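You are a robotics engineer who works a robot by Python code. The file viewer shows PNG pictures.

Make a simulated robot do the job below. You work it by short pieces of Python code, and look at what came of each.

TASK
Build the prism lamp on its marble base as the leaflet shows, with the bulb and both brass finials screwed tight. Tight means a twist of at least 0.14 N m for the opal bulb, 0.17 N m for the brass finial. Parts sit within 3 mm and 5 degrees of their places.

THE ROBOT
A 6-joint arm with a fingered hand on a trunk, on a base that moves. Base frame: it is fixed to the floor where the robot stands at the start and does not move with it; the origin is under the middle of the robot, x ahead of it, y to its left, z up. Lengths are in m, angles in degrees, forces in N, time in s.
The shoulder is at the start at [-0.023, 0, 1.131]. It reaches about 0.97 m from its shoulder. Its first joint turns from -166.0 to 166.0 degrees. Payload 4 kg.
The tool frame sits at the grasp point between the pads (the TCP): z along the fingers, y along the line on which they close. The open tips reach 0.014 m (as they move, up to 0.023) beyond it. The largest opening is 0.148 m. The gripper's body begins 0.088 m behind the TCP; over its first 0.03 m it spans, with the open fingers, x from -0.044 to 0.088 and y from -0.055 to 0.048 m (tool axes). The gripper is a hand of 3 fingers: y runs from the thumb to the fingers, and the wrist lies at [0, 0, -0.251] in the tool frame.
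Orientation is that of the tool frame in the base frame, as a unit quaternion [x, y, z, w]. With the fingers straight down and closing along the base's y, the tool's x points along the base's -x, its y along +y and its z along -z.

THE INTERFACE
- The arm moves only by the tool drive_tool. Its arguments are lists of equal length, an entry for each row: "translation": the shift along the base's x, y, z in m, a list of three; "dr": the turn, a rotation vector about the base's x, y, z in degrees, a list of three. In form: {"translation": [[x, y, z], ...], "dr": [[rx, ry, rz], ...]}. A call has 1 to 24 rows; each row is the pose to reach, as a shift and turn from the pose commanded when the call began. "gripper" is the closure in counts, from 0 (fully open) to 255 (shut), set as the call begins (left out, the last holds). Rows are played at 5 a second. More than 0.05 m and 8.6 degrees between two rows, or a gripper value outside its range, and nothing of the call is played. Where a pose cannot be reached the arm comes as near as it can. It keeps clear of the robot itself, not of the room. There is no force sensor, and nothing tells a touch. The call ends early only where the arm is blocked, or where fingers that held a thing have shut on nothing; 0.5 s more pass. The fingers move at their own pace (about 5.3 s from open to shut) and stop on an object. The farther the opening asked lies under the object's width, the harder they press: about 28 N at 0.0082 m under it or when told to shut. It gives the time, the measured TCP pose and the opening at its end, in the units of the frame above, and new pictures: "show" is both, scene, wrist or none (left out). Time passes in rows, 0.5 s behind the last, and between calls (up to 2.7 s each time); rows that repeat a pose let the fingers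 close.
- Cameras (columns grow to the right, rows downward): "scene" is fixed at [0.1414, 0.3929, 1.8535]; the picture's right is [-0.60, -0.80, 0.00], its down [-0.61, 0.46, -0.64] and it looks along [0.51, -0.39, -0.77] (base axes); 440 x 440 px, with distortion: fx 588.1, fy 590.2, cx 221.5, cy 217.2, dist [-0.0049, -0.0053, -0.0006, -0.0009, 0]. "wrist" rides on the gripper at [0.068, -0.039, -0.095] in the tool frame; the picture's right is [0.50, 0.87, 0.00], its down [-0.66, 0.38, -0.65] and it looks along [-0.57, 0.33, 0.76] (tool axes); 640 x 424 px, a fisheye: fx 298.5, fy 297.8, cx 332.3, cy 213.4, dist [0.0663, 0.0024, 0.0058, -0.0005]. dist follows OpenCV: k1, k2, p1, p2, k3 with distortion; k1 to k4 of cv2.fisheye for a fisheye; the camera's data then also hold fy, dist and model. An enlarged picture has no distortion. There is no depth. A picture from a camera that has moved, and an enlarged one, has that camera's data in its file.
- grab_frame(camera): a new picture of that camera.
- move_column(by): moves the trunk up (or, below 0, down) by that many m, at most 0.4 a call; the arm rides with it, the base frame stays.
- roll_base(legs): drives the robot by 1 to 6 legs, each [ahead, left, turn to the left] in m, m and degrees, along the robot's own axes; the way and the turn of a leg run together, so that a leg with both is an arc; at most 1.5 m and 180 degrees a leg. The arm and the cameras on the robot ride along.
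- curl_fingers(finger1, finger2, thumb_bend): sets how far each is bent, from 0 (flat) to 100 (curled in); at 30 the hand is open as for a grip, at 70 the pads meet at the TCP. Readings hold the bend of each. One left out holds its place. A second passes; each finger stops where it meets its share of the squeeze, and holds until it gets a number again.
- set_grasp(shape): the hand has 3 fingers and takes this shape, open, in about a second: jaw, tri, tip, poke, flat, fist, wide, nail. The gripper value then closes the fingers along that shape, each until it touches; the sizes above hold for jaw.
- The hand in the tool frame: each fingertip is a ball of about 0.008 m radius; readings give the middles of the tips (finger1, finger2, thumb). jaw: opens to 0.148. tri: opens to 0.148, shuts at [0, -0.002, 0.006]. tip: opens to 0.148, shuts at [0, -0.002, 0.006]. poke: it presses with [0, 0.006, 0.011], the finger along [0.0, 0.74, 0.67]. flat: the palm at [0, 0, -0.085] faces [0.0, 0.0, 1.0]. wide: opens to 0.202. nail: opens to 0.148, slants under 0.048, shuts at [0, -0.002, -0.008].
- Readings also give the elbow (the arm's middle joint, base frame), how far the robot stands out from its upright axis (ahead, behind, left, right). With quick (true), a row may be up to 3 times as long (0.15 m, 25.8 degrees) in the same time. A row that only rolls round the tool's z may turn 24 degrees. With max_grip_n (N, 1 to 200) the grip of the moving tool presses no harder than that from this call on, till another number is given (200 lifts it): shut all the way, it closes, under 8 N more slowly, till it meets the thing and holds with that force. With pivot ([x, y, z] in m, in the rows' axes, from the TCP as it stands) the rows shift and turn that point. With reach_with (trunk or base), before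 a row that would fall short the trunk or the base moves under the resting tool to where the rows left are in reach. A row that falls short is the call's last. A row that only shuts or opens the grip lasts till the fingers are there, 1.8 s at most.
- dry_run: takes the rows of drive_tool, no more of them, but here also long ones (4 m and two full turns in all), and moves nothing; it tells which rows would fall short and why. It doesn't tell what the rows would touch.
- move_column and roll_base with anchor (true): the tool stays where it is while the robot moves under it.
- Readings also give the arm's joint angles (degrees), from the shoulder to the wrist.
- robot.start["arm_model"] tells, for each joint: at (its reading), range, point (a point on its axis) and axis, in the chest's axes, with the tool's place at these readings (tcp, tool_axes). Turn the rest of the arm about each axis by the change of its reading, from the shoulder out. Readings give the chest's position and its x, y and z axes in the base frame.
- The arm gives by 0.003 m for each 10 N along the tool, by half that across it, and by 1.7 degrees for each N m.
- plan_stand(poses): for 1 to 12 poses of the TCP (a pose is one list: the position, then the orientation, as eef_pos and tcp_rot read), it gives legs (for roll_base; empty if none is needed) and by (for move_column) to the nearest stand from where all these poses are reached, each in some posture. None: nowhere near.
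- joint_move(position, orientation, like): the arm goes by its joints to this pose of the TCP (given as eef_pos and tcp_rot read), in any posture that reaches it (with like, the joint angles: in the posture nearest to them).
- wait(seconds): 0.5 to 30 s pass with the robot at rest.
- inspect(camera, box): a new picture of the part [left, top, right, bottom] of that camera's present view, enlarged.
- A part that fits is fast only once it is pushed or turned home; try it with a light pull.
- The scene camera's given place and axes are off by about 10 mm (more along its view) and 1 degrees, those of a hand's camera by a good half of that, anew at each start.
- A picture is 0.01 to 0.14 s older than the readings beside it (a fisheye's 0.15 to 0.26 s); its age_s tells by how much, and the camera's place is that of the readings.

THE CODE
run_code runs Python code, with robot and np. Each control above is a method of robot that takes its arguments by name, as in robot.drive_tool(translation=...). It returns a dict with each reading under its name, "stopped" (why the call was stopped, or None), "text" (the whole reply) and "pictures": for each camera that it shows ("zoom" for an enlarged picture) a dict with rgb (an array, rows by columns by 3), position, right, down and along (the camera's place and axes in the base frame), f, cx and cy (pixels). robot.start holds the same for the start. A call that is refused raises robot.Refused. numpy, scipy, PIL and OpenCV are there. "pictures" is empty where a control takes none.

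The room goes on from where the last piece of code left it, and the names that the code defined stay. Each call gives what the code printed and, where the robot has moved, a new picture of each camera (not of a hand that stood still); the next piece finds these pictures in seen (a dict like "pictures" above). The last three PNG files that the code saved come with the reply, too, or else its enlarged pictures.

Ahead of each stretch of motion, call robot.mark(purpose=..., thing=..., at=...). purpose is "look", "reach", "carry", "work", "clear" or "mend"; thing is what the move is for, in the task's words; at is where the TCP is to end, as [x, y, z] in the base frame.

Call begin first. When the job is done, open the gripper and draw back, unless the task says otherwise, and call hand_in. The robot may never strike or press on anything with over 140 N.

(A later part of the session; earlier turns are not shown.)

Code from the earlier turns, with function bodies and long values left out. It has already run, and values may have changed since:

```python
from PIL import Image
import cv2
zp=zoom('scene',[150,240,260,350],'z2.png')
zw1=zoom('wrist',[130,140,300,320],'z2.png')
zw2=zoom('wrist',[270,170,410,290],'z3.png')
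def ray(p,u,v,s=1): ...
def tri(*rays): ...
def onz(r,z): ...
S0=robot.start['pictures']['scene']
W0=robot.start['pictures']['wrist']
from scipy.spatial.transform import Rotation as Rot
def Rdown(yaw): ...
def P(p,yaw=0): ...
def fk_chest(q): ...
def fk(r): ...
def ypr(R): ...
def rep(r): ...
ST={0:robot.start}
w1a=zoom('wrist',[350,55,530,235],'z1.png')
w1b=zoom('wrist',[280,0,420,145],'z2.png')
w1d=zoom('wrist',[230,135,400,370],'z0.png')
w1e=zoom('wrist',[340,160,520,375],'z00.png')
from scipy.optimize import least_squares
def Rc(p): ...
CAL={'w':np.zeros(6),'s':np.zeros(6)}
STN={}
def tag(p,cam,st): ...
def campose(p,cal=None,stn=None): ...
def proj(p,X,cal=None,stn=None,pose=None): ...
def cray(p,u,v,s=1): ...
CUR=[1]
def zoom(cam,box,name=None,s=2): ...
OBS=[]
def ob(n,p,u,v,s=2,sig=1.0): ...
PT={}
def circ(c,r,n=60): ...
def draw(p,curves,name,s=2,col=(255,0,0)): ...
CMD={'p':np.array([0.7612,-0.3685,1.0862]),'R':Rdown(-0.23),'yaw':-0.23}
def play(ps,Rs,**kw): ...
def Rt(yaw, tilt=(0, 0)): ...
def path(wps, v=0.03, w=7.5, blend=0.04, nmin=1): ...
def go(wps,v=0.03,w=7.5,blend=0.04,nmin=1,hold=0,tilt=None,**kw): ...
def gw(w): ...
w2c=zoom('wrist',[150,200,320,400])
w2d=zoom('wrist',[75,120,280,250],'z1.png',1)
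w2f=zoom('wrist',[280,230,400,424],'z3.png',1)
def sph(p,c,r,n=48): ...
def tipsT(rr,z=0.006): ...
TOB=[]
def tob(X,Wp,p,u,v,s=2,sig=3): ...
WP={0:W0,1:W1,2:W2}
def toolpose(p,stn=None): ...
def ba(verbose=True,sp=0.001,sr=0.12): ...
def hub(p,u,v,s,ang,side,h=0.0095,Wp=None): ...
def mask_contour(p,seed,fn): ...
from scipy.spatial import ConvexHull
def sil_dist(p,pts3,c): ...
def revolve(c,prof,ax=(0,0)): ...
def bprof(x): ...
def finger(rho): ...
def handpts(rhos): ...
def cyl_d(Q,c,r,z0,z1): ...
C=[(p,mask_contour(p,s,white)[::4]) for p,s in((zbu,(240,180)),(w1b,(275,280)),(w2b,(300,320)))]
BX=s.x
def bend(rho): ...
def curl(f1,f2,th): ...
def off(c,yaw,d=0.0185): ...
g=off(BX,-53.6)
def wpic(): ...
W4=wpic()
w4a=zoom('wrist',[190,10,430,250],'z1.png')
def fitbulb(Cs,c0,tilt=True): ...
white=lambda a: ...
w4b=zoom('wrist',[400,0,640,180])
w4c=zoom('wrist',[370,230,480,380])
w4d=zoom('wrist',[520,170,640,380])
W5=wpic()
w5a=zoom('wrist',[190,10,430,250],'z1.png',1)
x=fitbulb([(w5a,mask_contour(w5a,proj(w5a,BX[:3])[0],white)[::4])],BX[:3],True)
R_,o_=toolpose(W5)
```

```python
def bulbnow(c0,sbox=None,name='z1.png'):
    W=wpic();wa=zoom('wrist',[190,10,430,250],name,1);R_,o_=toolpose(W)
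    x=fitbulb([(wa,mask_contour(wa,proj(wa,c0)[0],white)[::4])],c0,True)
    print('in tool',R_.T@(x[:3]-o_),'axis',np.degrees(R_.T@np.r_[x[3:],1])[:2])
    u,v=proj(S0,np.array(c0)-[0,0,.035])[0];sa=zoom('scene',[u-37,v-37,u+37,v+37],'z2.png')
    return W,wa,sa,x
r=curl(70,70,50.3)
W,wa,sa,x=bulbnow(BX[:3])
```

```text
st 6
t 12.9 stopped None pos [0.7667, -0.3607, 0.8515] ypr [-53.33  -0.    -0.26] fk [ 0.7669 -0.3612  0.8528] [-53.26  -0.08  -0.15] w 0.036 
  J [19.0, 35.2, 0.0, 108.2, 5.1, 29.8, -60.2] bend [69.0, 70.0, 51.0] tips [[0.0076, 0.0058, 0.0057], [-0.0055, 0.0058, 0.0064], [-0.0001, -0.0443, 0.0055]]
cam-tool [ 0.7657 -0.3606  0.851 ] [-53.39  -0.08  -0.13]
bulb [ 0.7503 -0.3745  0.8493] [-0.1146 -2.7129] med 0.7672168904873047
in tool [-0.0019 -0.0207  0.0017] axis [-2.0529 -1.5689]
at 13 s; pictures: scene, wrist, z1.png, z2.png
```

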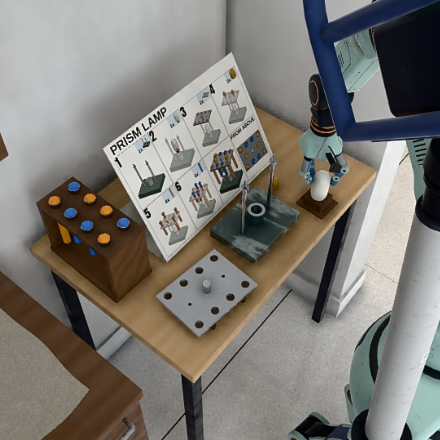

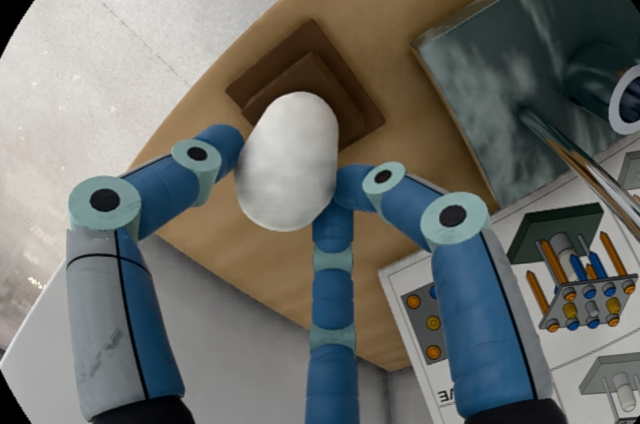

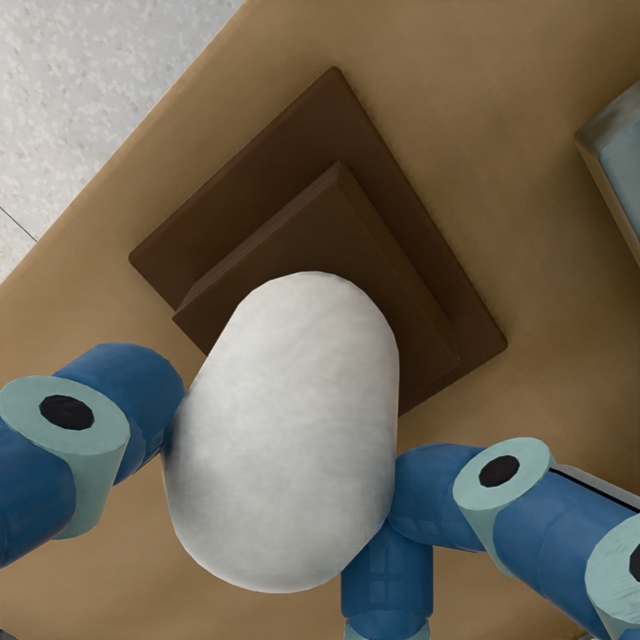

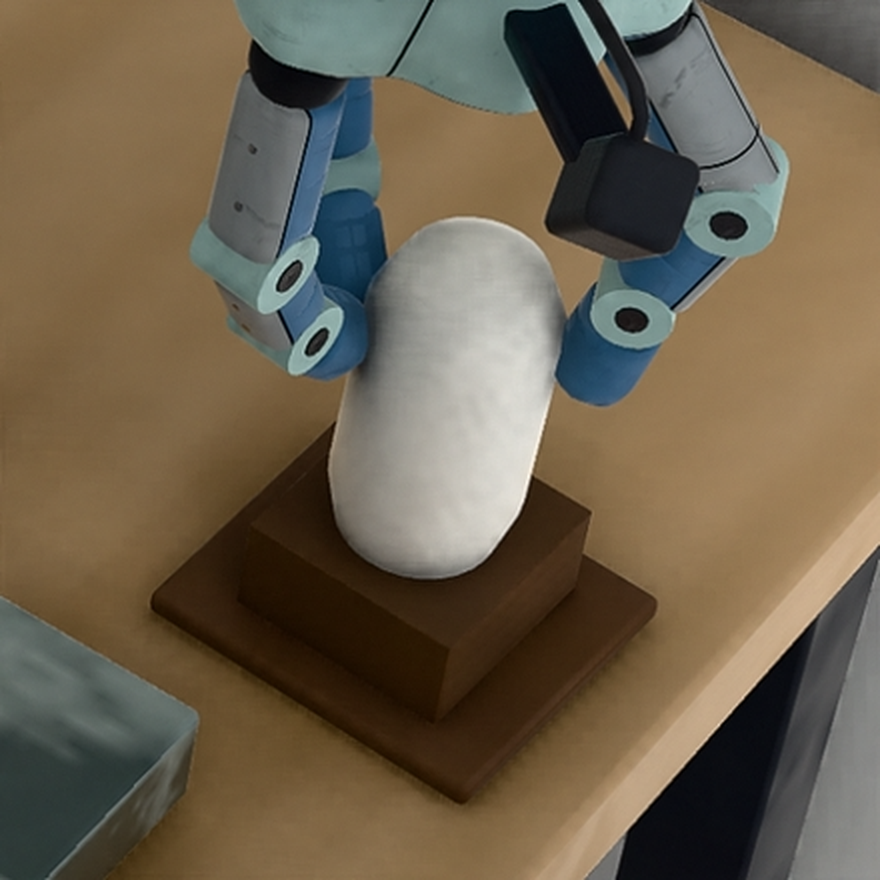

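```python
robot.mark(purpose='carry',thing='opal bulb',at=[*off(PT['sock'],-53.6),0.90])
p=CMD['p'].copy()
ps=[p+[0,0.0026,0],p+[0,0.0028,0.001]]+[p+[0,0.0022,z] for z in (0.005,0.012,0.022,0.036,0.055,0.075,0.09,0.10)]
r=play(ps,[CMD['R']]*len(ps))
W,wa,sa,x=bulbnow(BX[:3]+[0,0,0.1])
```

```text
st 7 cmd [ 0.7651 -0.3556  0.951 ] [-53.6   0.    0. ]
t 15.4 stopped None pos [0.7652, -0.3578, 0.9522] ypr [-53.33  -0.    -0.26] fk [ 0.7656 -0.3598  0.9537] [-53.43  -0.17  -0.15] w 0.036 
  J [19.4, 23.5, 0.0, 107.7, 3.9, 41.9, -58.9] bend [69.0, 70.0, 50.0] tips [[0.0076, 0.0058, 0.0057], [-0.0063, 0.0052, 0.0065], [0.0003, -0.045, 0.0055]]
  EXTRA ["joints allow a turn about the tool's z of: [230.0, -110.0]"]
cam-tool [ 0.7657 -0.3584  0.9506] [-53.35  -0.1   -0.19]
bulb [ 0.7513 -0.371   0.9493] [ 0.9568 -1.3968] med 1.4080853250822543
in tool [-0.0015 -0.0191  0.0012] axis [-1.5939  0.1283]
at 15 s; pictures: scene, wrist, z1.png, z2.png
```

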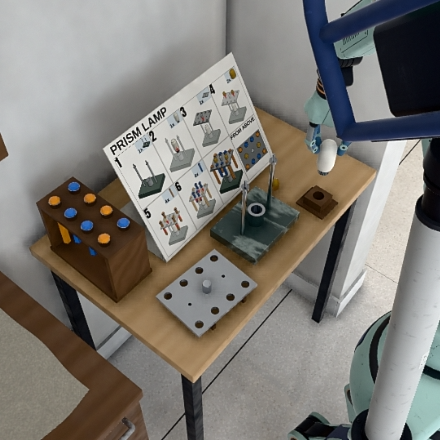

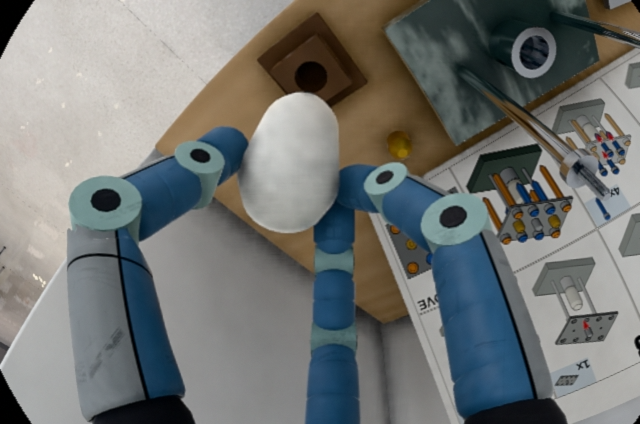

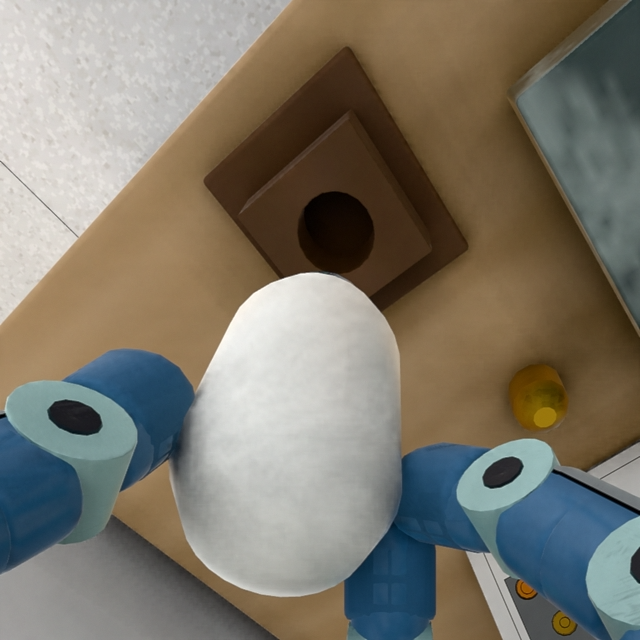

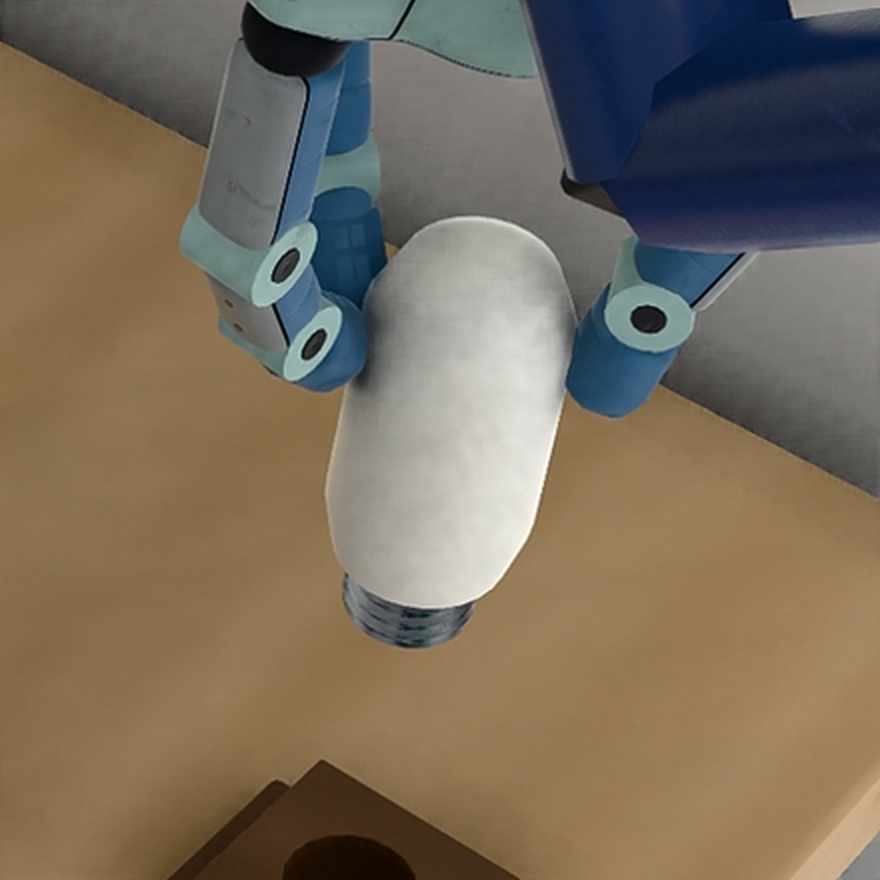

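```python
W7,w7a,s7a=W,wa,sa
w7b=zoom('wrist',[480,10,630,210],'z1.png');w7c=zoom('wrist',[470,90,640,260]);w7d=zoom('wrist',[490,240,640,424])
LS=[zoom('scene',[u-45,v-45,u+45,v+45]) for u,v in((145,170),(200,125),(228,95),(178,222),(232,165))]
# leaflet plane from three corners
cBL=tri(cray(zp,133,181,2),cray(zw2,467,961,2))[0];cBR=tri(cray(zw1,120,624,2),cray(w1b,86,1267,2))[0];cTL=tri(cray(S0,104,148),cray(W0,302,405))[0]
print(cBL,cBR,cTL)
def setplane(n):
    global Ln,Lu,Lv
    Ln=n/np.linalg.norm(n);Lu=np.cross([0,0,1],Ln);Lu/=np.linalg.norm(Lu);Lv=np.cross(Ln,Lu)
setplane(np.cross(cBR-cBL,cTL-cBL));print(Ln,Lu,Lv)
def patch(p,c,h,res=0.0004,u=None,v=None):
    u=Lu if u is None else u;v=Lv if v is None else v
    g=np.arange(-h,h+1)*res;X=c+g[None,:,None]*u+g[:,None,None]*v;R,o=campose(p)
    if (c-o)@R[:,2]<0.01: return None
    uv=proj(p,X.reshape(-1,3)).reshape(2*h+1,2*h+1,2).astype(np.float32);H_,W_=p['rgb'].shape[:2]
    if uv.min()<0 or uv[...,0].max()>W_-1 or uv[...,1].max()>H_-1: return None
    if 'gray' not in p: p['gray']=cv2.cvtColor(p['rgb'],cv2.COLOR_RGB2GRAY).astype(np.float32)
    return cv2.GaussianBlur(cv2.remap(p['gray'],uv[...,0],uv[...,1],cv2.INTER_LINEAR),(0,0),1.0)
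LF={}
for p in LS:
    gr=cv2.cvtColor(p['rgb'],cv2.COLOR_RGB2GRAY)
    for uv in cv2.goodFeaturesToTrack(cv2.GaussianBlur(gr,(0,0),2),40,0.05,45,blockSize=25)[:,0]:
        o,d=cray(p,*uv);X=o+d*((cBL-o)@Ln)/(d@Ln);a,b=(X-cBL)@Lu,(X-cBL)@Lv
        if not(0.015<a<0.41 and 0.015<b<0.29) or any(np.linalg.norm(X-f['X'])<0.028 for f in LF.values()): continue
        if min(np.linalg.norm(proj(p,np.linspace(PT[k],PT[k]-[0,0,.17],60))-uv,axis=1).min() for k in('studR','studL'))<45: continue
        T=patch(p,X,28)
        if T is None: continue
        n='L%02d'%len(LF);LF[n]={'X':X,'p':p,'uv':uv.astype(float)};OBS.append((n,p,uv.astype(float),0.4))
print(len(LF))
def matchleaf(p,thr=0.9,add=True):
    out=[]
    for n,f in LF.items():
        X=PT.get(n,f['X']);o,d=cray(f['p'],*f['uv']);X=o+d*((X-o)@Ln)/(d@Ln)
        T=patch(f['p'],X,26);I=patch(p,X,42)
        if I is None or T is None: continue
        M=cv2.matchTemplate(I,T,cv2.TM_CCOEFF_NORMED);j,i=np.unravel_index(M.argmax(),M.shape)
        if M.max()<thr or min(i,j)==0 or max(i,j)==M.shape[0]-1: continue
        di=.5*(M[j,i-1]-M[j,i+1])/(M[j,i-1]-2*M[j,i]+M[j,i+1]);dj=.5*(M[j-1,i]-M[j+1,i])/(M[j-1,i]-2*M[j,i]+M[j+1,i])
        uv=proj(p,X+0.0004*((i+di-16)*Lu+(j+dj-16)*Lv))[0];out.append((n,p,uv,max(0.3,0.5*p['f']/900)))
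    if add:
        OBS[:]=[o for o in OBS if not(o[1] is p and o[0] in LF)];OBS.extend(out)
    return out
LP=[zw1,zw2,w1a,w1d,w1e,w2c,w2f,w2d,w4c,w4d,w7c,w7d]
print([len(matchleaf(p)) for p in LP])
Image.fromarray(w4b['rgb']).resize((1280,1280),Image.LANCZOS).save('z2.png')
```

```text
[0.8197 0.0233 0.7653] [ 0.9264 -0.3808  0.7667] [0.9611 0.0601 1.0254]
[-0.8435 -0.2208  0.4897] [ 0.2533 -0.9674  0.    ] [0.4737 0.124  0.8719]
50
[14, 1, 9, 28, 36, 17, 9, 2, 2, 5, 10, 7]
at 15 s; pictures: z1.png, z2.png
```

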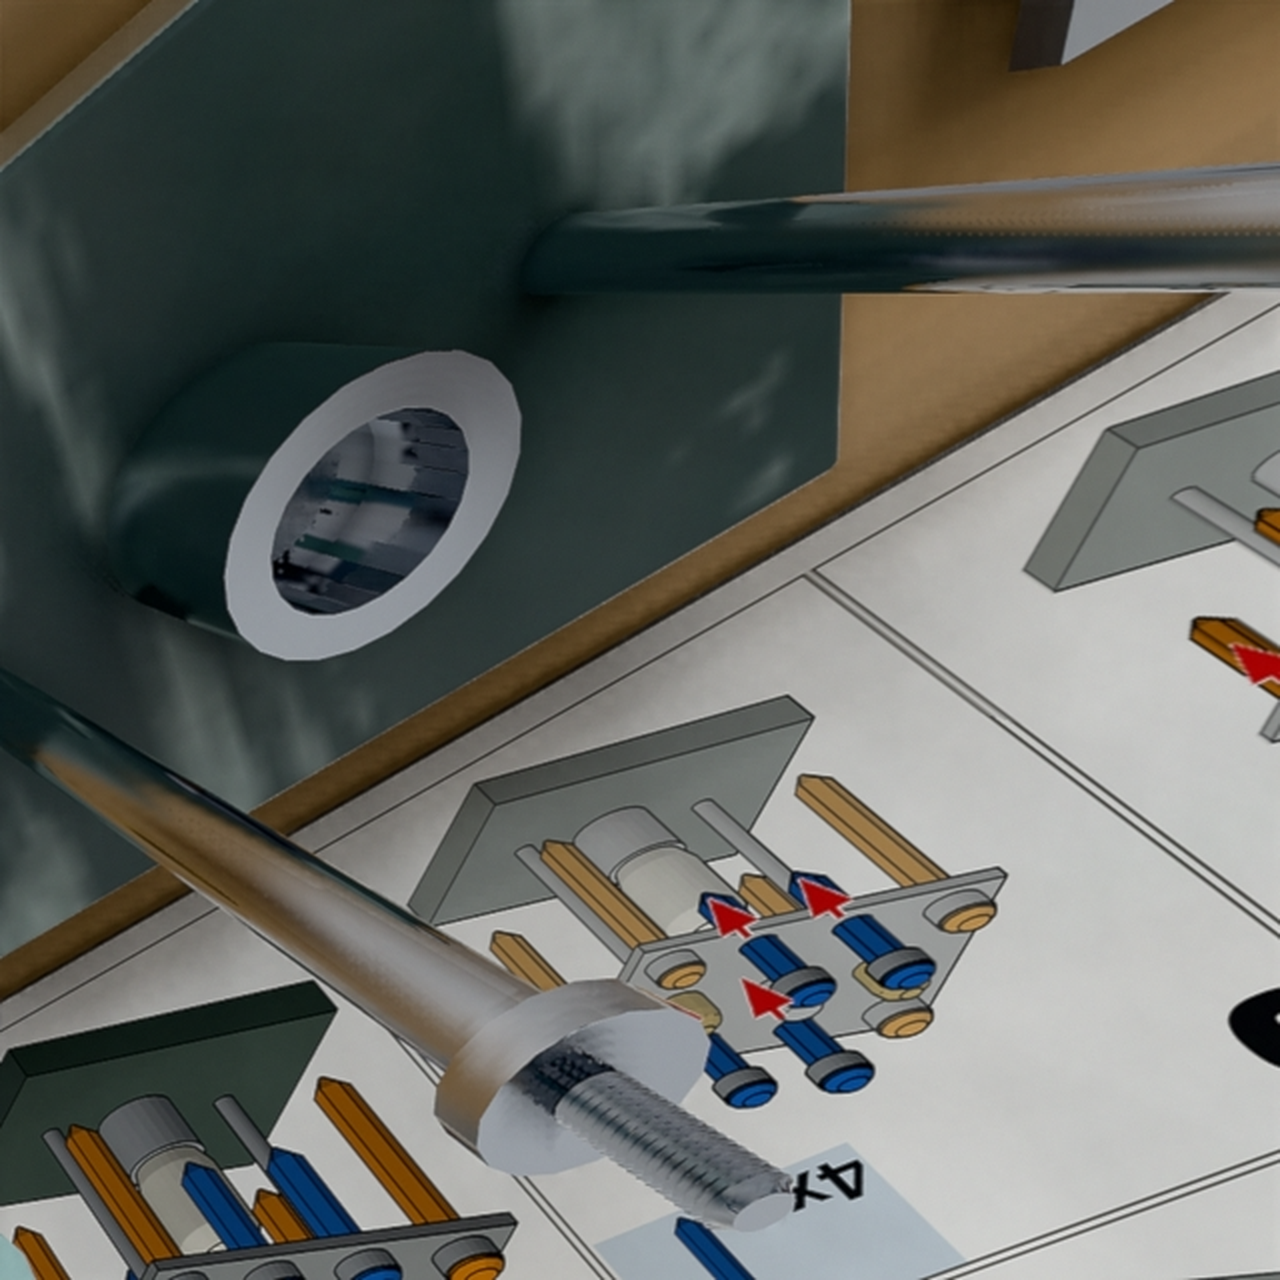

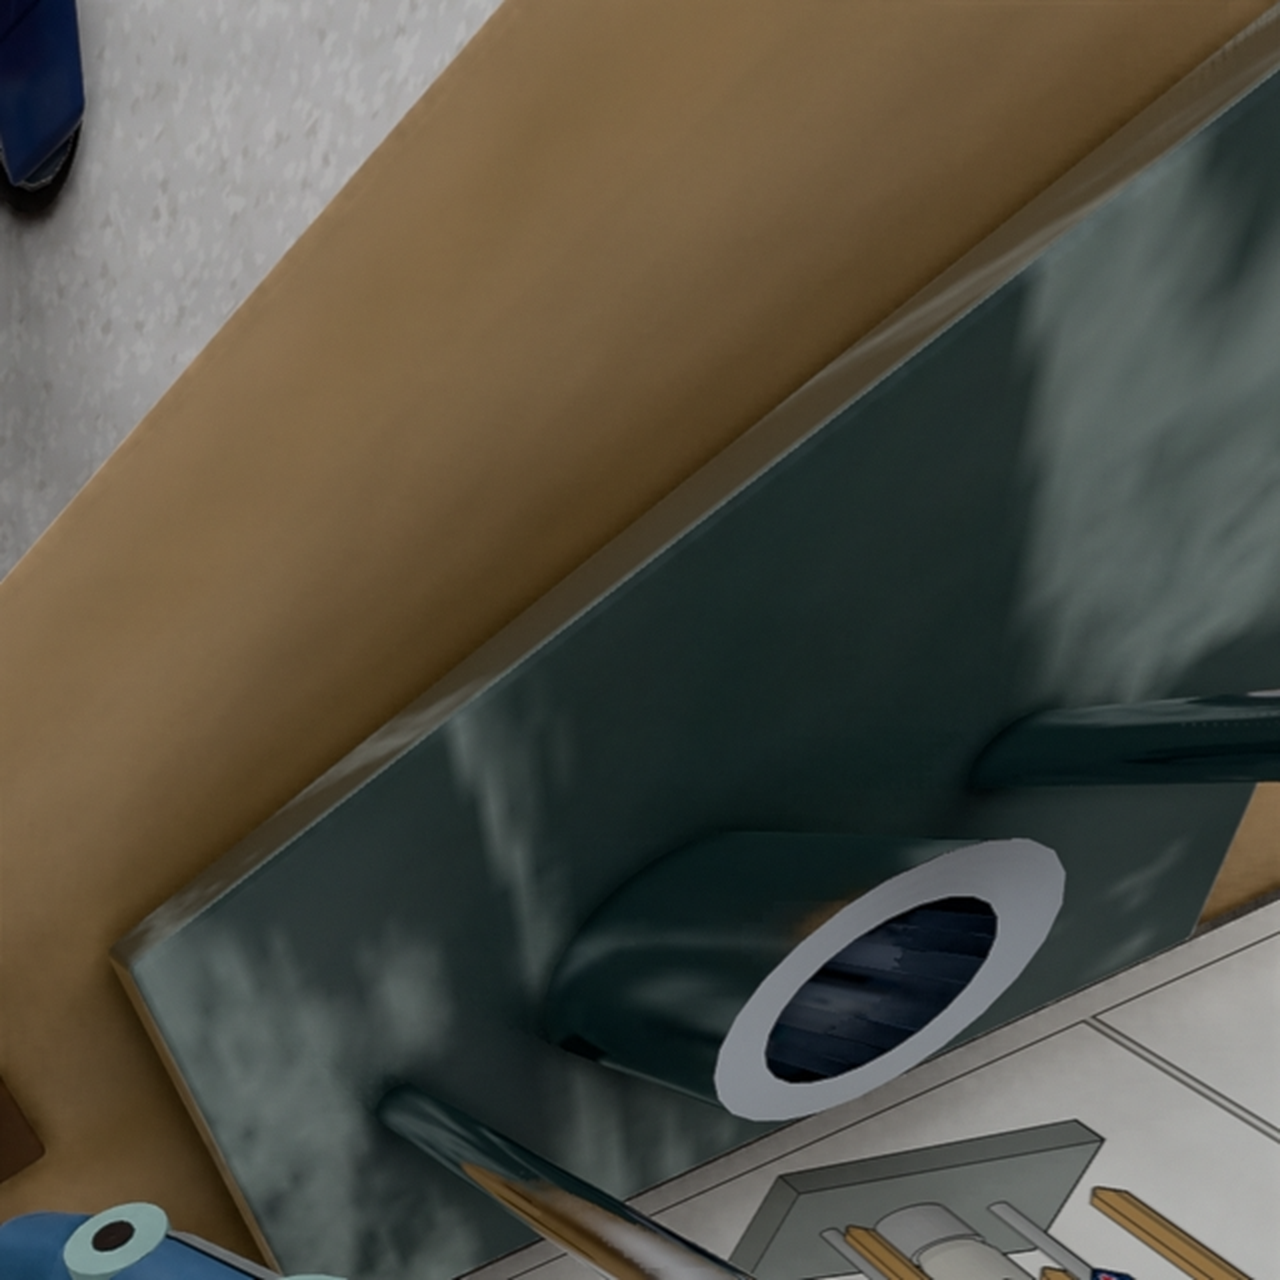

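```python
ob('sock',w7b,369,514,sig=1.2);ob('studR',w7b,765,1208,sig=1.2);ob('baseBL',w7b,836,463,sig=1.5);ob('c1',w7b,1060,66,sig=1.2)
ob('sock',w4b,875,996,sig=1.5);ob('fin',w7a,544,417,s=1);ob('fin',w4a,1213,1130,sig=1.5);ob('bs1',w4a,673,362,sig=2);ob('bs2',w4a,344,637,sig=1.5);ob('bs2',w7a,238,225,s=1,sig=1.5)
ST[2]['cmd']=(ST[2]['cmd'][0]+[0.0015,0,0.0004],ST[2]['cmd'][1])
import inspect as _i
from scipy.sparse import lil_matrix
FREE={2,4,7};COFF=np.zeros(6)
def ba(verbose=True,sp=0.0015,sr=0.15):
    names=sorted({o[0] for o in OBS}); names=[n for n in names if len({(o[1]['cam'],o[1]['st'] if o[1]['cam']=='w' else 0) for o in OBS if o[0]==n})>1]
    obs=[o for o in OBS if o[0] in names]; idx={n:i for i,n in enumerate(names)}
    sts=sorted({o[1]['st'] for o in obs if o[1]['cam']=='w'})
    for o in obs:
        if o[1]['cam']=='w': WP.setdefault(o[1]['st'],o[1])
    X0=np.array([PT[n] if n in PT else tri(*[cray(o[1],*o[2]) for o in obs if o[0]==n])[0] for n in names])
    groups={}
    for o in obs: groups.setdefault(id(o[1]),[]).append(o)
    G=[(g[0][1],np.array([idx[o[0]] for o in g]),np.array([o[2] for o in g]),np.array([o[3] for o in g])[:,None],[o[0] for o in g]) for g in groups.values()]
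    ns=len(sts); RD={s:(np.array(ST[s]['eef_pos']),Rot.from_quat(ST[s]['tcp_rot']).as_matrix()) for s in sts}
    CM={s:(ST[s]['cmd'][0],ST[s]['cmd'][1].as_matrix()) for s in sts if s in FREE}
    def un(x): return {'w':x[:6],'s':x[6:12]},{s:x[12+6*i:18+6*i] for i,s in enumerate(sts)},x[18+6*ns:].reshape(-1,3),x[12+6*ns:18+6*ns]
    pri=np.r_[[np.radians(.6)]*3,[.005]*3,[np.radians(1)]*3,[.01,.01,.02],([np.radians(sr)]*3+[sp]*3)*ns,[np.radians(.15)]*3,[.002]*3]
    li=[idx[n] for n in names if n in LF];hi=[idx['H%d'%i] for i in range(1,9)]
    vee=lambda M:np.array([M[2,1],M[0,2],M[1,0]])
    def f(x):
        cal,stn,X,co=un(x); out=[((proj(p,X[i],cal,stn)-uv)/sg).ravel() for p,i,uv,sg,_ in G]+[x[:18+6*ns]/pri]
        TP={s:toolpose(WP[s],stn) for s in sts}
        for Xt,Wp,p,uv,sg in TOB:
            R_,o_=TP[Wp['st']]; out.append((proj(p,R_@Xt+o_,cal,stn)[0]-uv)/sg)
        for s in sts:
            R_,o_=TP[s]; out+= [(o_-RD[s][0])/sp,vee(R_@RD[s][1].T)/np.radians(sr)]
            if s in CM: out+=[(o_-CM[s][0]-co[3:])/0.0007,(vee(R_@CM[s][1].T)-co[:3])/np.radians(.15)]
        hz=X[hi,2]; out.append((hz-hz.mean())/0.0001)
        Y=X[li]-X[li].mean(0);A=np.c_[Y@Lu,Y@Lv];out.append((Y@Ln-A@np.linalg.solve(A.T@A,A.T@(Y@Ln)))/0.0001)
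        out.append(np.r_[((X[idx['studR']]+X[idx['studL']])/2-X[idx['sock']])[:2],X[idx['studR'],2]-X[idx['studL'],2]]/0.0002)
        return np.concatenate(out)
    x0=np.r_[CAL['w'],CAL['s'],np.concatenate([STN.get(s,np.zeros(6)) for s in sts]),COFF,X0.ravel()]
    s=least_squares(f,x0,x_scale=1e-3,max_nfev=3)
    s=least_squares(f,s.x,x_scale=1e-3,loss='soft_l1',f_scale=2,max_nfev=6)
    cal,stn,X,co=un(s.x); CAL.update(cal);STN.update(stn);PT.update(dict(zip(names,X)));COFF[:]=co
    sd=np.sqrt(np.diag(np.linalg.inv(s.jac.T@s.jac)))
    if verbose:
        print('rms',np.sqrt(np.mean(s.fun**2)),'n',len(names),'coff',np.degrees(co[:3]),co[3:]*1e3)
        for k,o in(('w',0),('s',6)): print(k,np.degrees(cal[k][:3]),cal[k][3:]*1e3,'sd',np.degrees(sd[o:o+3]),sd[o+3:o+6]*1e3)
        for k in stn:
            R_,o_=toolpose(WP[k]);print(' st',k,np.round(np.degrees(stn[k][:3]),3),np.round(stn[k][3:]*1e3,2),'tool',o_,ypr(Rot.from_matrix(R_)),'-cmd',np.round((o_-CM[k][0])*1e3,2) if k in CM else '')
        for p,i,uv,sg,nn in G:
            e=(proj(p,X[i])-uv)/sg
            for n,ee in zip(nn,e):
                if np.linalg.norm(ee)>3: print('  out',n,p['cam'],p['st'],ee)
import time;t0=time.time();ba();print(time.time()-t0)
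Y=np.array([PT[n] for n in LF if n in PT]);n=np.linalg.svd(Y-Y.mean(0))[2][2];setplane(n*np.sign(n@Ln));print(Ln,Lu)
for k in ('studR','studL','sock','bs1','bs2','knob','H1','H8','hR','hL','fin','baseFLb'): print(k,PT[k])
```

```text
rms 0.4575826578085225 n 74 coff [ 0.0501 -0.0446  0.0804] [ 0.0818 -0.809   0.1535]
w [ 0.1584 -0.4759  0.4535] [0.7016 1.8747 4.1929] sd [0.0645 0.1176 0.1311] [0.3839 0.3682 0.5099]
s [-0.6268  0.224  -0.4568] [ 2.7602 -4.776   4.9945] sd [0.0697 0.1214 0.1346] [3.0059 1.7759 3.2459]
 st 0 [-0.086  0.045 -0.057] [ 0.58 -0.02  1.91] tool [ 0.4307 -0.1676  1.0867] [0.07 0.03 0.09] -cmd 
 st 1 [-0.016  0.172 -0.077] [ 2.12 -3.14 -0.81] tool [ 0.7636 -0.3714  1.0845] [-0.21  0.05 -0.02] -cmd 
 st 2 [ 0.084 -0.071  0.015] [-0.9  -0.41  0.96] tool [ 0.752  -0.3693  0.9124] [44.29  0.08  0.12] -cmd [ 0.16 -0.26 -0.03]
 st 4 [0.011 0.021 0.068] [0.09 1.73 1.18] tool [ 0.7658 -0.3588  0.8519] [-53.4   -0.08  -0.16] -cmd [ 0.69 -1.03  0.89]
 st 7 [-0.046 -0.085 -0.03 ] [-1.31  1.73 -0.08] tool [ 0.7645 -0.3568  0.9507] [-53.38  -0.18  -0.15] -cmd [-0.62 -1.22 -0.33]
  out bs2 w 7 [-0.4306 -5.7904]
2.8029415607452393
[-0.8382 -0.2189  0.4994] [ 0.2527 -0.9676  0.    ]
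studR [ 0.7929 -0.2473  0.9677]
studL [ 0.7684 -0.1509  0.9676]
sock [ 0.7806 -0.1991  0.8309]
bs1 [ 0.7213 -0.3506  0.7907]
bs2 [ 0.7316 -0.3989  0.7904]
knob [ 0.6993 -0.0004  0.8089]
H1 [ 0.7566 -0.0615  0.7832]
H8 [0.6419 0.061  0.7833]
hR [ 0.7065 -0.0495  0.7832]
hL [0.6921 0.049  0.7832]
fin [ 0.8545 -0.3211  0.7879]
baseFLb [ 0.6958 -0.1311  0.7673]
at 15 s; pictures: none, as the robot has not moved
```

```python
OBS[:]=[o for o in OBS if not(o[0]=='bs2' and o[1] is w7a)]
white=lambda a:(a[...,2]>95)&(a[...,2]>0.72*a[...,0])&(a[...,2]<1.15*a[...,0])
C.append((w4a,mask_contour(w4a,proj(w4a,BX[:3])[0],white)[::4]))
x0=BX.copy()
s=least_squares(lambda x:np.concatenate([sil_dist(p,revolve(x[:3],bprof(x)),c) for p,c in C]+[(x-x0)/0.003]),x0,x_scale=1e-3,loss='cauchy');print(s.x,np.median(np.abs(s.fun)));BX=s.x
from scipy.ndimage import map_coordinates,gaussian_filter
def edges_near(p,pts3,rng=8,n=140):
    uv=proj(p,pts3);h=uv[ConvexHull(uv).vertices];h=np.r_[h,h[:1]];L=np.r_[0,np.cumsum(np.linalg.norm(np.diff(h,axis=0),axis=1))]
    s=np.linspace(0,L[-1],n,endpoint=False);q=np.c_[np.interp(s,L,h[:,0]),np.interp(s,L,h[:,1])]
    t=np.roll(q,-1,0)-np.roll(q,1,0);t/=np.linalg.norm(t,axis=1)[:,None];nn=np.c_[t[:,1],-t[:,0]]
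    if 'sm' not in p: p['sm']=gaussian_filter(p['rgb'].astype(float),(.8,.8,0))
    k=np.arange(-rng,rng+.01,.25);Q=q[:,None]+k[None,:,None]*nn[:,None]
    I=np.stack([map_coordinates(p['sm'][...,c],[Q[...,1],Q[...,0]],order=1,mode='nearest') for c in range(3)],-1)
    g=np.linalg.norm(I[:,4:]-I[:,:-4],axis=2);i=g.argmax(1);ok=g.max(1)>12
    return (q+k[2:-2][i][:,None]*nn)[ok]
def fitrev(ps,prof,x0,tsig=0.05,rngs=(12,6,3),zsig=0.01,show=None):
    x=np.array(x0,float)
    for rg in rngs:
        Cs=[(p,edges_near(p,revolve(x[:3],prof,x[3:]),rg)) for p in ps]
        s=least_squares(lambda y:np.concatenate([sil_dist(p,revolve(y[:3],prof,y[3:]),c) for p,c in Cs]+[(y[3:]-x0[3:])/tsig,[(y[2]-x0[2])/zsig]]),x,x_scale=1e-3,loss='cauchy',f_scale=max(.7,rg/6));x=s.x
    print('fit',x[:3],'lean',np.degrees(x[3:]),'med',round(np.median(np.abs(s.fun)),2))
    if show:
        for p,nm in zip(ps,show): draw(p,[revolve(x[:3],[q],x[3:]) for q in prof],nm,1 if p['cam']=='w' else 2)
    return x
xb=fitrev([w7a,s7a],bprof(BX),np.r_[0.7505,-0.369,0.95,0.01,-0.02])
R_,o_=toolpose(W7);bt=R_.T@(xb[:3]-o_);ba_=R_.T@np.r_[xb[3:],1];print(bt,np.degrees(ba_[:2]))
draw(s7a,[revolve(xb[:3],[q],xb[3:]) for q in bprof(BX)+[(-.074,.013),(-.078,.013)]],'z1.png')
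```

```text
[ 0.7505 -0.3698  0.8508  0.0198  0.0476  0.0117  0.015   0.014   0.008   0.0591  0.0169] 0.38179590530532437
fit [ 0.7485 -0.3685  0.9507] lean [-0.7748 -0.2733] med 0.46
[ 0.0002 -0.0198 -0.0001] [ 0.2526 -0.5496]
at 15 s; pictures: z1.png
```

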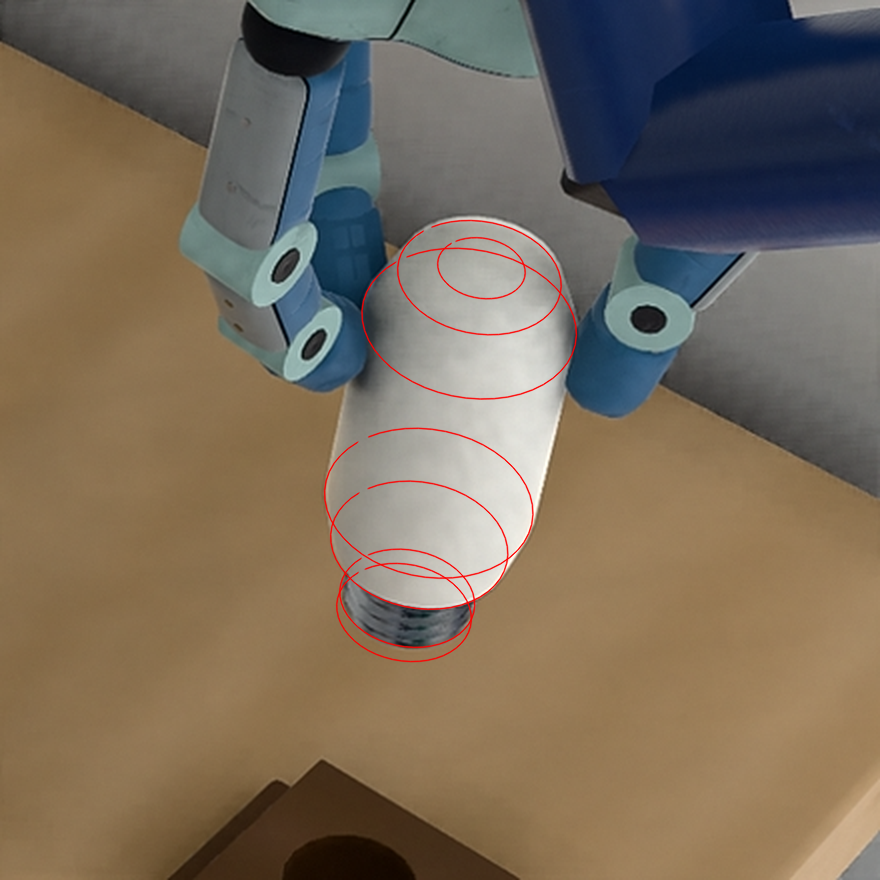

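```python
CMD['p']=CMD['p']+[0,-0.0009,0.0001]
for s_ in FREE: ST[s_]['cmd']=(ST[s_]['cmd'][0]+[0,-0.0009,0.0001],ST[s_]['cmd'][1])
capt=bt-0.076*ba_
tgt=PT['sock']-Rt(-57,(0.3,0)).apply(capt);print(capt,tgt)
p=CMD['p']
r=go([[p[0],p[1],1.075,-55],[tgt[0],tgt[1],1.075,-57],[tgt[0],tgt[1],0.915,-57]],v=0.028,blend=[0.06,0.035],tilt=(0.5,0.15))
def look(boxes,leaf=True):
    W=wpic();ps=[zoom('wrist',b) for b in boxes]
    return W,ps
def locate(W,ps,extra=()):
    # pose of this station from the leaflet print
    st=W['st']
    for it in range(2):
        ms=[m for p in ps for m in matchleaf(p,add=False) if m[0] in PT]+list(extra)
        if len(ms)<4: print('few matches',len(ms));return None
        f=lambda x:np.concatenate([(proj(p,PT[n],stn={st:x})[0]-uv)/sg for n,p,uv,sg in ms]+[x/np.r_[[np.radians(.2)]*3,[.002]*3]])
        s=least_squares(f,STN.get(st,np.zeros(6)),x_scale=1e-3);s=least_squares(f,s.x,x_scale=1e-3,loss='cauchy',f_scale=1.5);STN[st]=s.x
    R_,o_=toolpose(W);print('located',len(ms),'rms',round(np.sqrt(np.mean(s.fun**2)),2),o_,ypr(Rot.from_matrix(R_)),'-cmd',np.round((o_-CMD['p'])*1e3,2),ypr(Rot.from_matrix(R_))-ypr(CMD['R']));return R_,o_
def autoloc(nmax=5,size=170):
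    W=wpic();uv=proj(W,np.array([PT[n] for n in LF if n in PT]));uv=uv[(uv[:,0]>15)&(uv[:,0]<625)&(uv[:,1]>15)&(uv[:,1]<409)];ps=[]
    while len(uv)>1 and len(ps)<nmax:
        cs=np.clip(uv,size/2,[640-size/2,424-size/2]);ins=(np.abs(uv[None]-cs[:,None]).max(2)<size/2-18);k=ins.sum(1).argmax()
        if ins[k].sum()<1: break
        ps.append(zoom('wrist',[*(cs[k]-size/2),*(cs[k]+size/2)]));uv=uv[~ins[k]]
    locate(W,ps);return W,ps
def szoom(X,h=37,name=None):
    u,v=proj(S0,X)[0];return zoom('scene',[u-h,v-h,u+h,v+h],name)
def wzoom(W,X,h=80,name=None,s=1):
    u,v=np.clip(proj(W,X)[0],h,[640-h,424-h]);return zoom('wrist',[u-h,v-h,u+h,v+h],name,s)
def bulbcheck():
    W,ps=autoloc();R_,o_=toolpose(W);wa=zoom('wrist',[190,10,430,250]);sa=szoom(PT['sock']+[0,0,.035])
    x=fitrev([wa,sa],bprof(BX),np.r_[R_@bt+o_,0,0],show=['z1.png','z2.png'])
    print('cap-sock mm',np.round((x[:3]-0.076*np.r_[x[3:],1]-PT['sock'])*1e3,2),'in tool',R_.T@(x[:3]-o_));return W,wa,sa,x
W8,w8a,s8a,xb=bulbcheck()
```

```text
[-0.0001 -0.0191  0.0759] [ 0.7969 -0.1886  0.9067]
st 8 cmd [ 0.7969 -0.1886  0.915 ] [-57.     0.5    0.15]
t 19.1 stopped None pos [0.797, -0.1897, 0.9138] ypr [-56.82   0.36  -0.06] fk [ 0.7969 -0.1911  0.9157] [-56.65   0.26  -0.02] w 0.036 
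  J [-1.6, 27.9, 0.0, 107.1, -0.3, 38.0, -31.7] bend [69.0, 70.0, 50.0] tips [[0.0076, 0.0058, 0.0057], [-0.0063, 0.0052, 0.0065], [0.0003, -0.045, 0.0055]]
  EXTRA ["joints allow a turn about the tool's z of: [200.0, -140.0]"]
cam-tool [ 0.7968 -0.1899  0.9133] [-56.73   0.22   0.03]
located 22 rms 0.39 [ 0.7956 -0.189   0.9167] [-56.72   0.35   0.05] -cmd [-1.25 -0.37  1.68] [ 0.28 -0.15 -0.1 ]
fit [ 0.7792 -0.1998  0.9167] lean [-0.1684 -0.2366] med 0.47
cap-sock mm [-1.17 -0.42  9.76] in tool [-0.     -0.0197  0.0001]
at 19 s; pictures: scene, wrist, z1.png, z2.png
```

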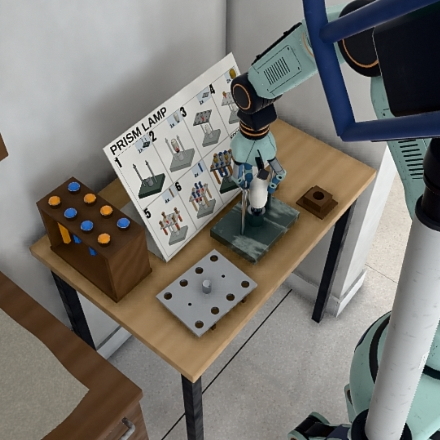

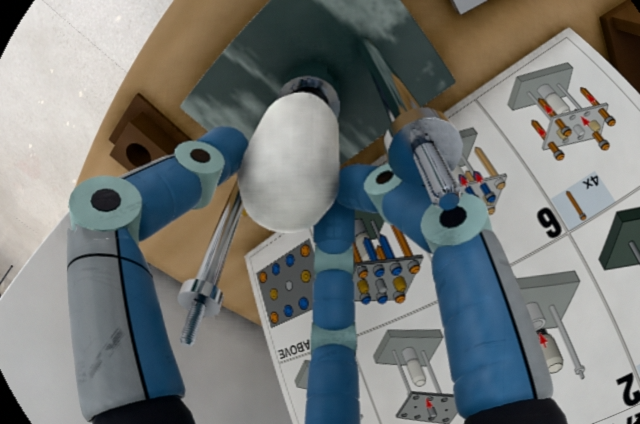

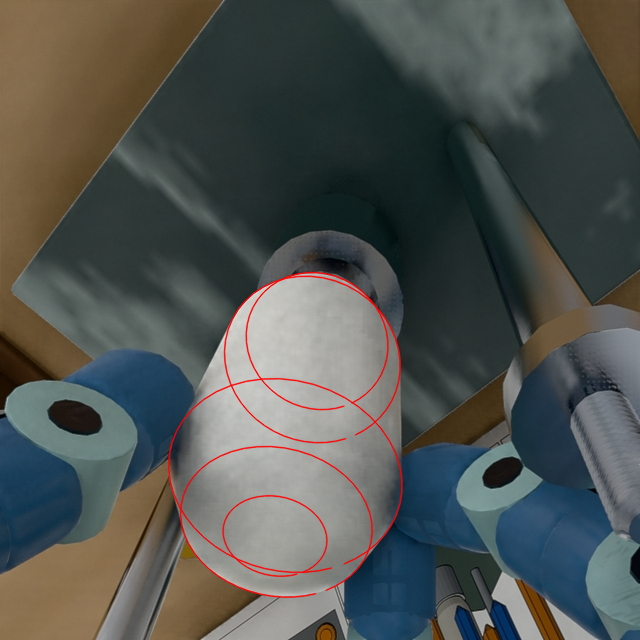

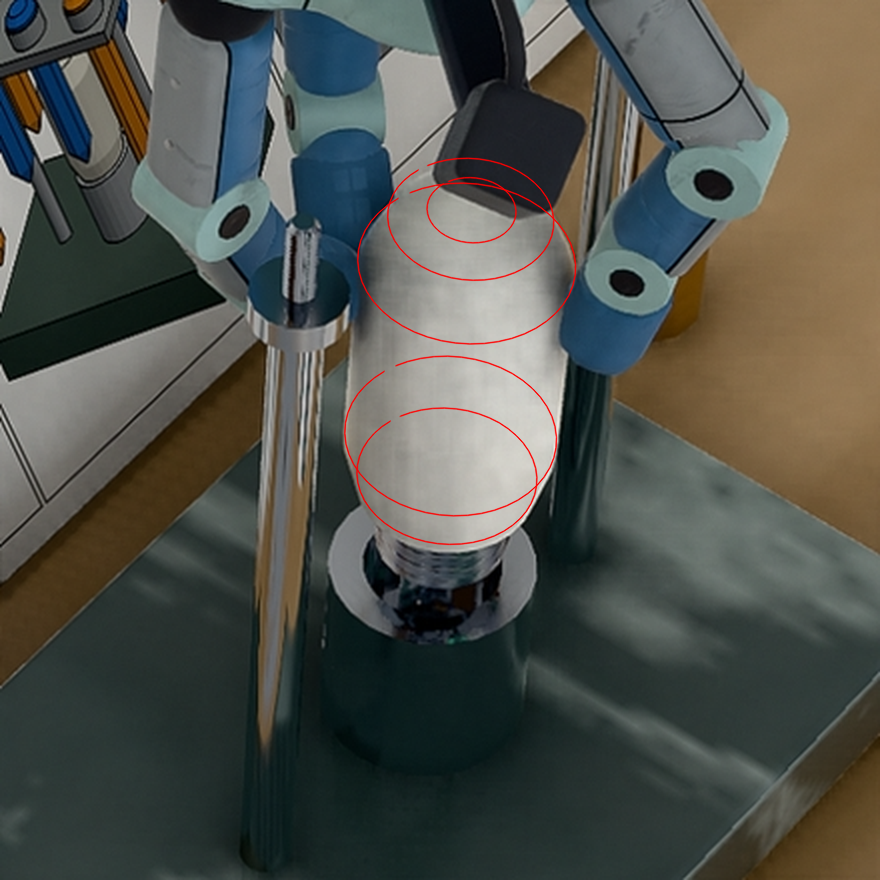

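```python
w8b=wzoom(W8,PT['sock'],45);w8c=wzoom(W8,PT['studL']-[0,0,.01],70);w8d=wzoom(W8,PT['studR']-[0,0,.01],45)
def lampcurves():
    cs=[]
    for k in('studR','studL'):
        c=PT[k];cs+=[circ([c[0],c[1],z],r) for z,r in((c[2],.0018),(.951,.009),(.945,.009))]
    return cs+[circ(PT['sock'],.0133),circ(PT['sock'],.0197)]
draw(w8b,lampcurves(),'z1.png',1);draw(w8c,lampcurves(),'z2.png',1);draw(w8d,lampcurves(),'z3.png',1)
R_,o_=toolpose(W8)
print('f1',hub(W8,453,217,1,30,-1,Wp=W8),hub(W8,384,178,1,30,-1,Wp=W8),'th',hub(W8,105,201,1,270,1,Wp=W8),finger(.009))
```

```text
f1 [ 0.0396 -0.0405] [ 0.0249 -0.0128] th [ 0.064  -0.0481] [[ 0.038  -0.095 ]
 [ 0.0387 -0.0425]
 [ 0.0248 -0.0126]
 [ 0.009   0.006 ]]
at 19 s; pictures: z1.png, z2.png, z3.png
```

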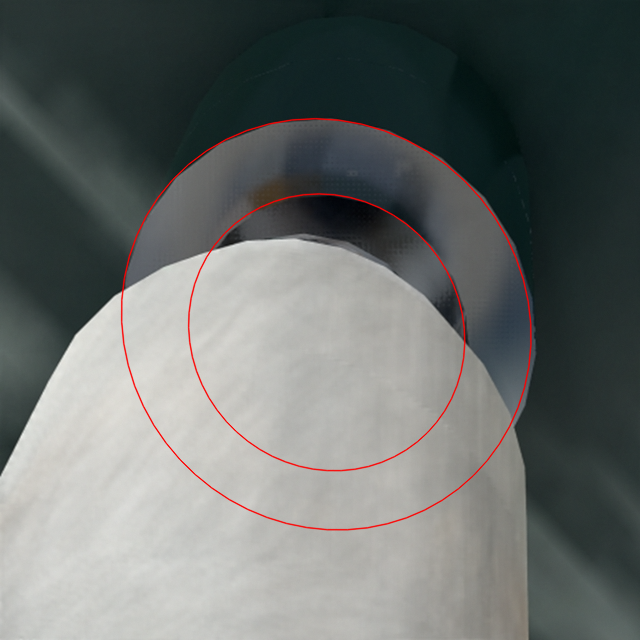

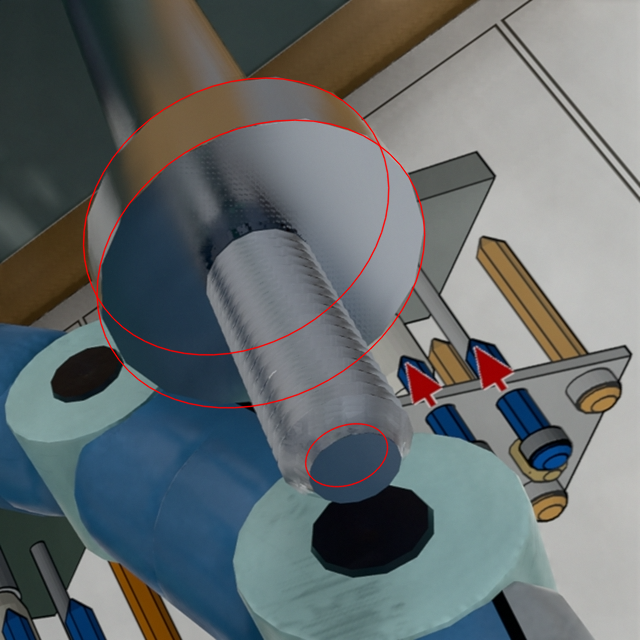

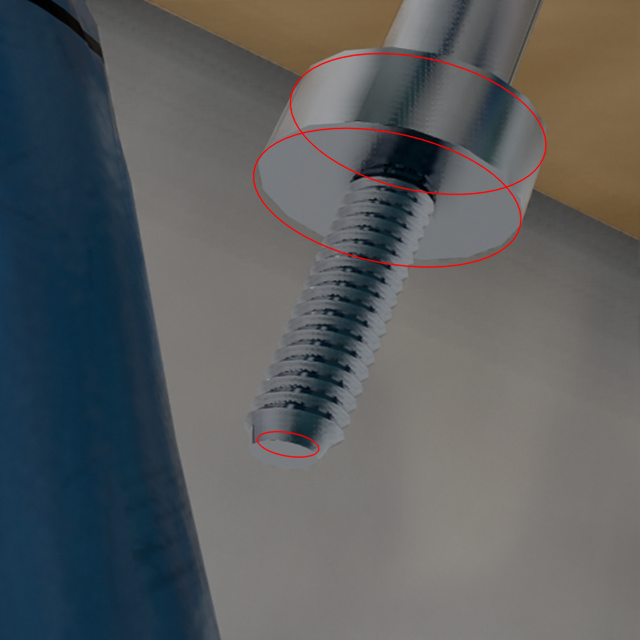

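```python
p=CMD['p']+[0.0012,0.0004,0]
r=go([[p[0],p[1],0.910,-55],[p[0],p[1],0.8955,-53]],v=0.004,blend=0.002)
W9,w9a,s9a,xb=bulbcheck()
```

```text
st 9 cmd [ 0.7981 -0.1882  0.8955] [-53.     0.5    0.15]
t 20.8 stopped None pos [0.7987, -0.19, 0.897] ypr [-52.98   0.61   0.46] fk [ 0.7982 -0.1901  0.8984] [-53.08   0.62   0.38] w 0.036 
  J [-1.9, 30.2, 0.0, 106.6, -1.0, 36.6, -34.4] bend [69.0, 70.0, 50.0] tips [[0.008, 0.0046, 0.0057], [-0.0065, 0.0042, 0.0063], [0.0003, -0.045, 0.0055]]
  EXTRA ["joints allow a turn about the tool's z of: [200.0, -130.0]"]
cam-tool [ 0.7987 -0.1882  0.8965] [-52.93   0.56   0.31]
located 20 rms 0.53 [ 0.7974 -0.188   0.8991] [-53.08   0.49   0.39] -cmd [-0.66  0.18  3.63] [-0.08 -0.01  0.24]
fit [ 0.7807 -0.1991  0.9023] lean [ 0.2121 -0.2038] med 0.36
cap-sock mm [-0.2   0.28 -4.63] in tool [ 0.0012 -0.0201 -0.0029]
at 21 s; pictures: scene, wrist, z1.png, z2.png
```

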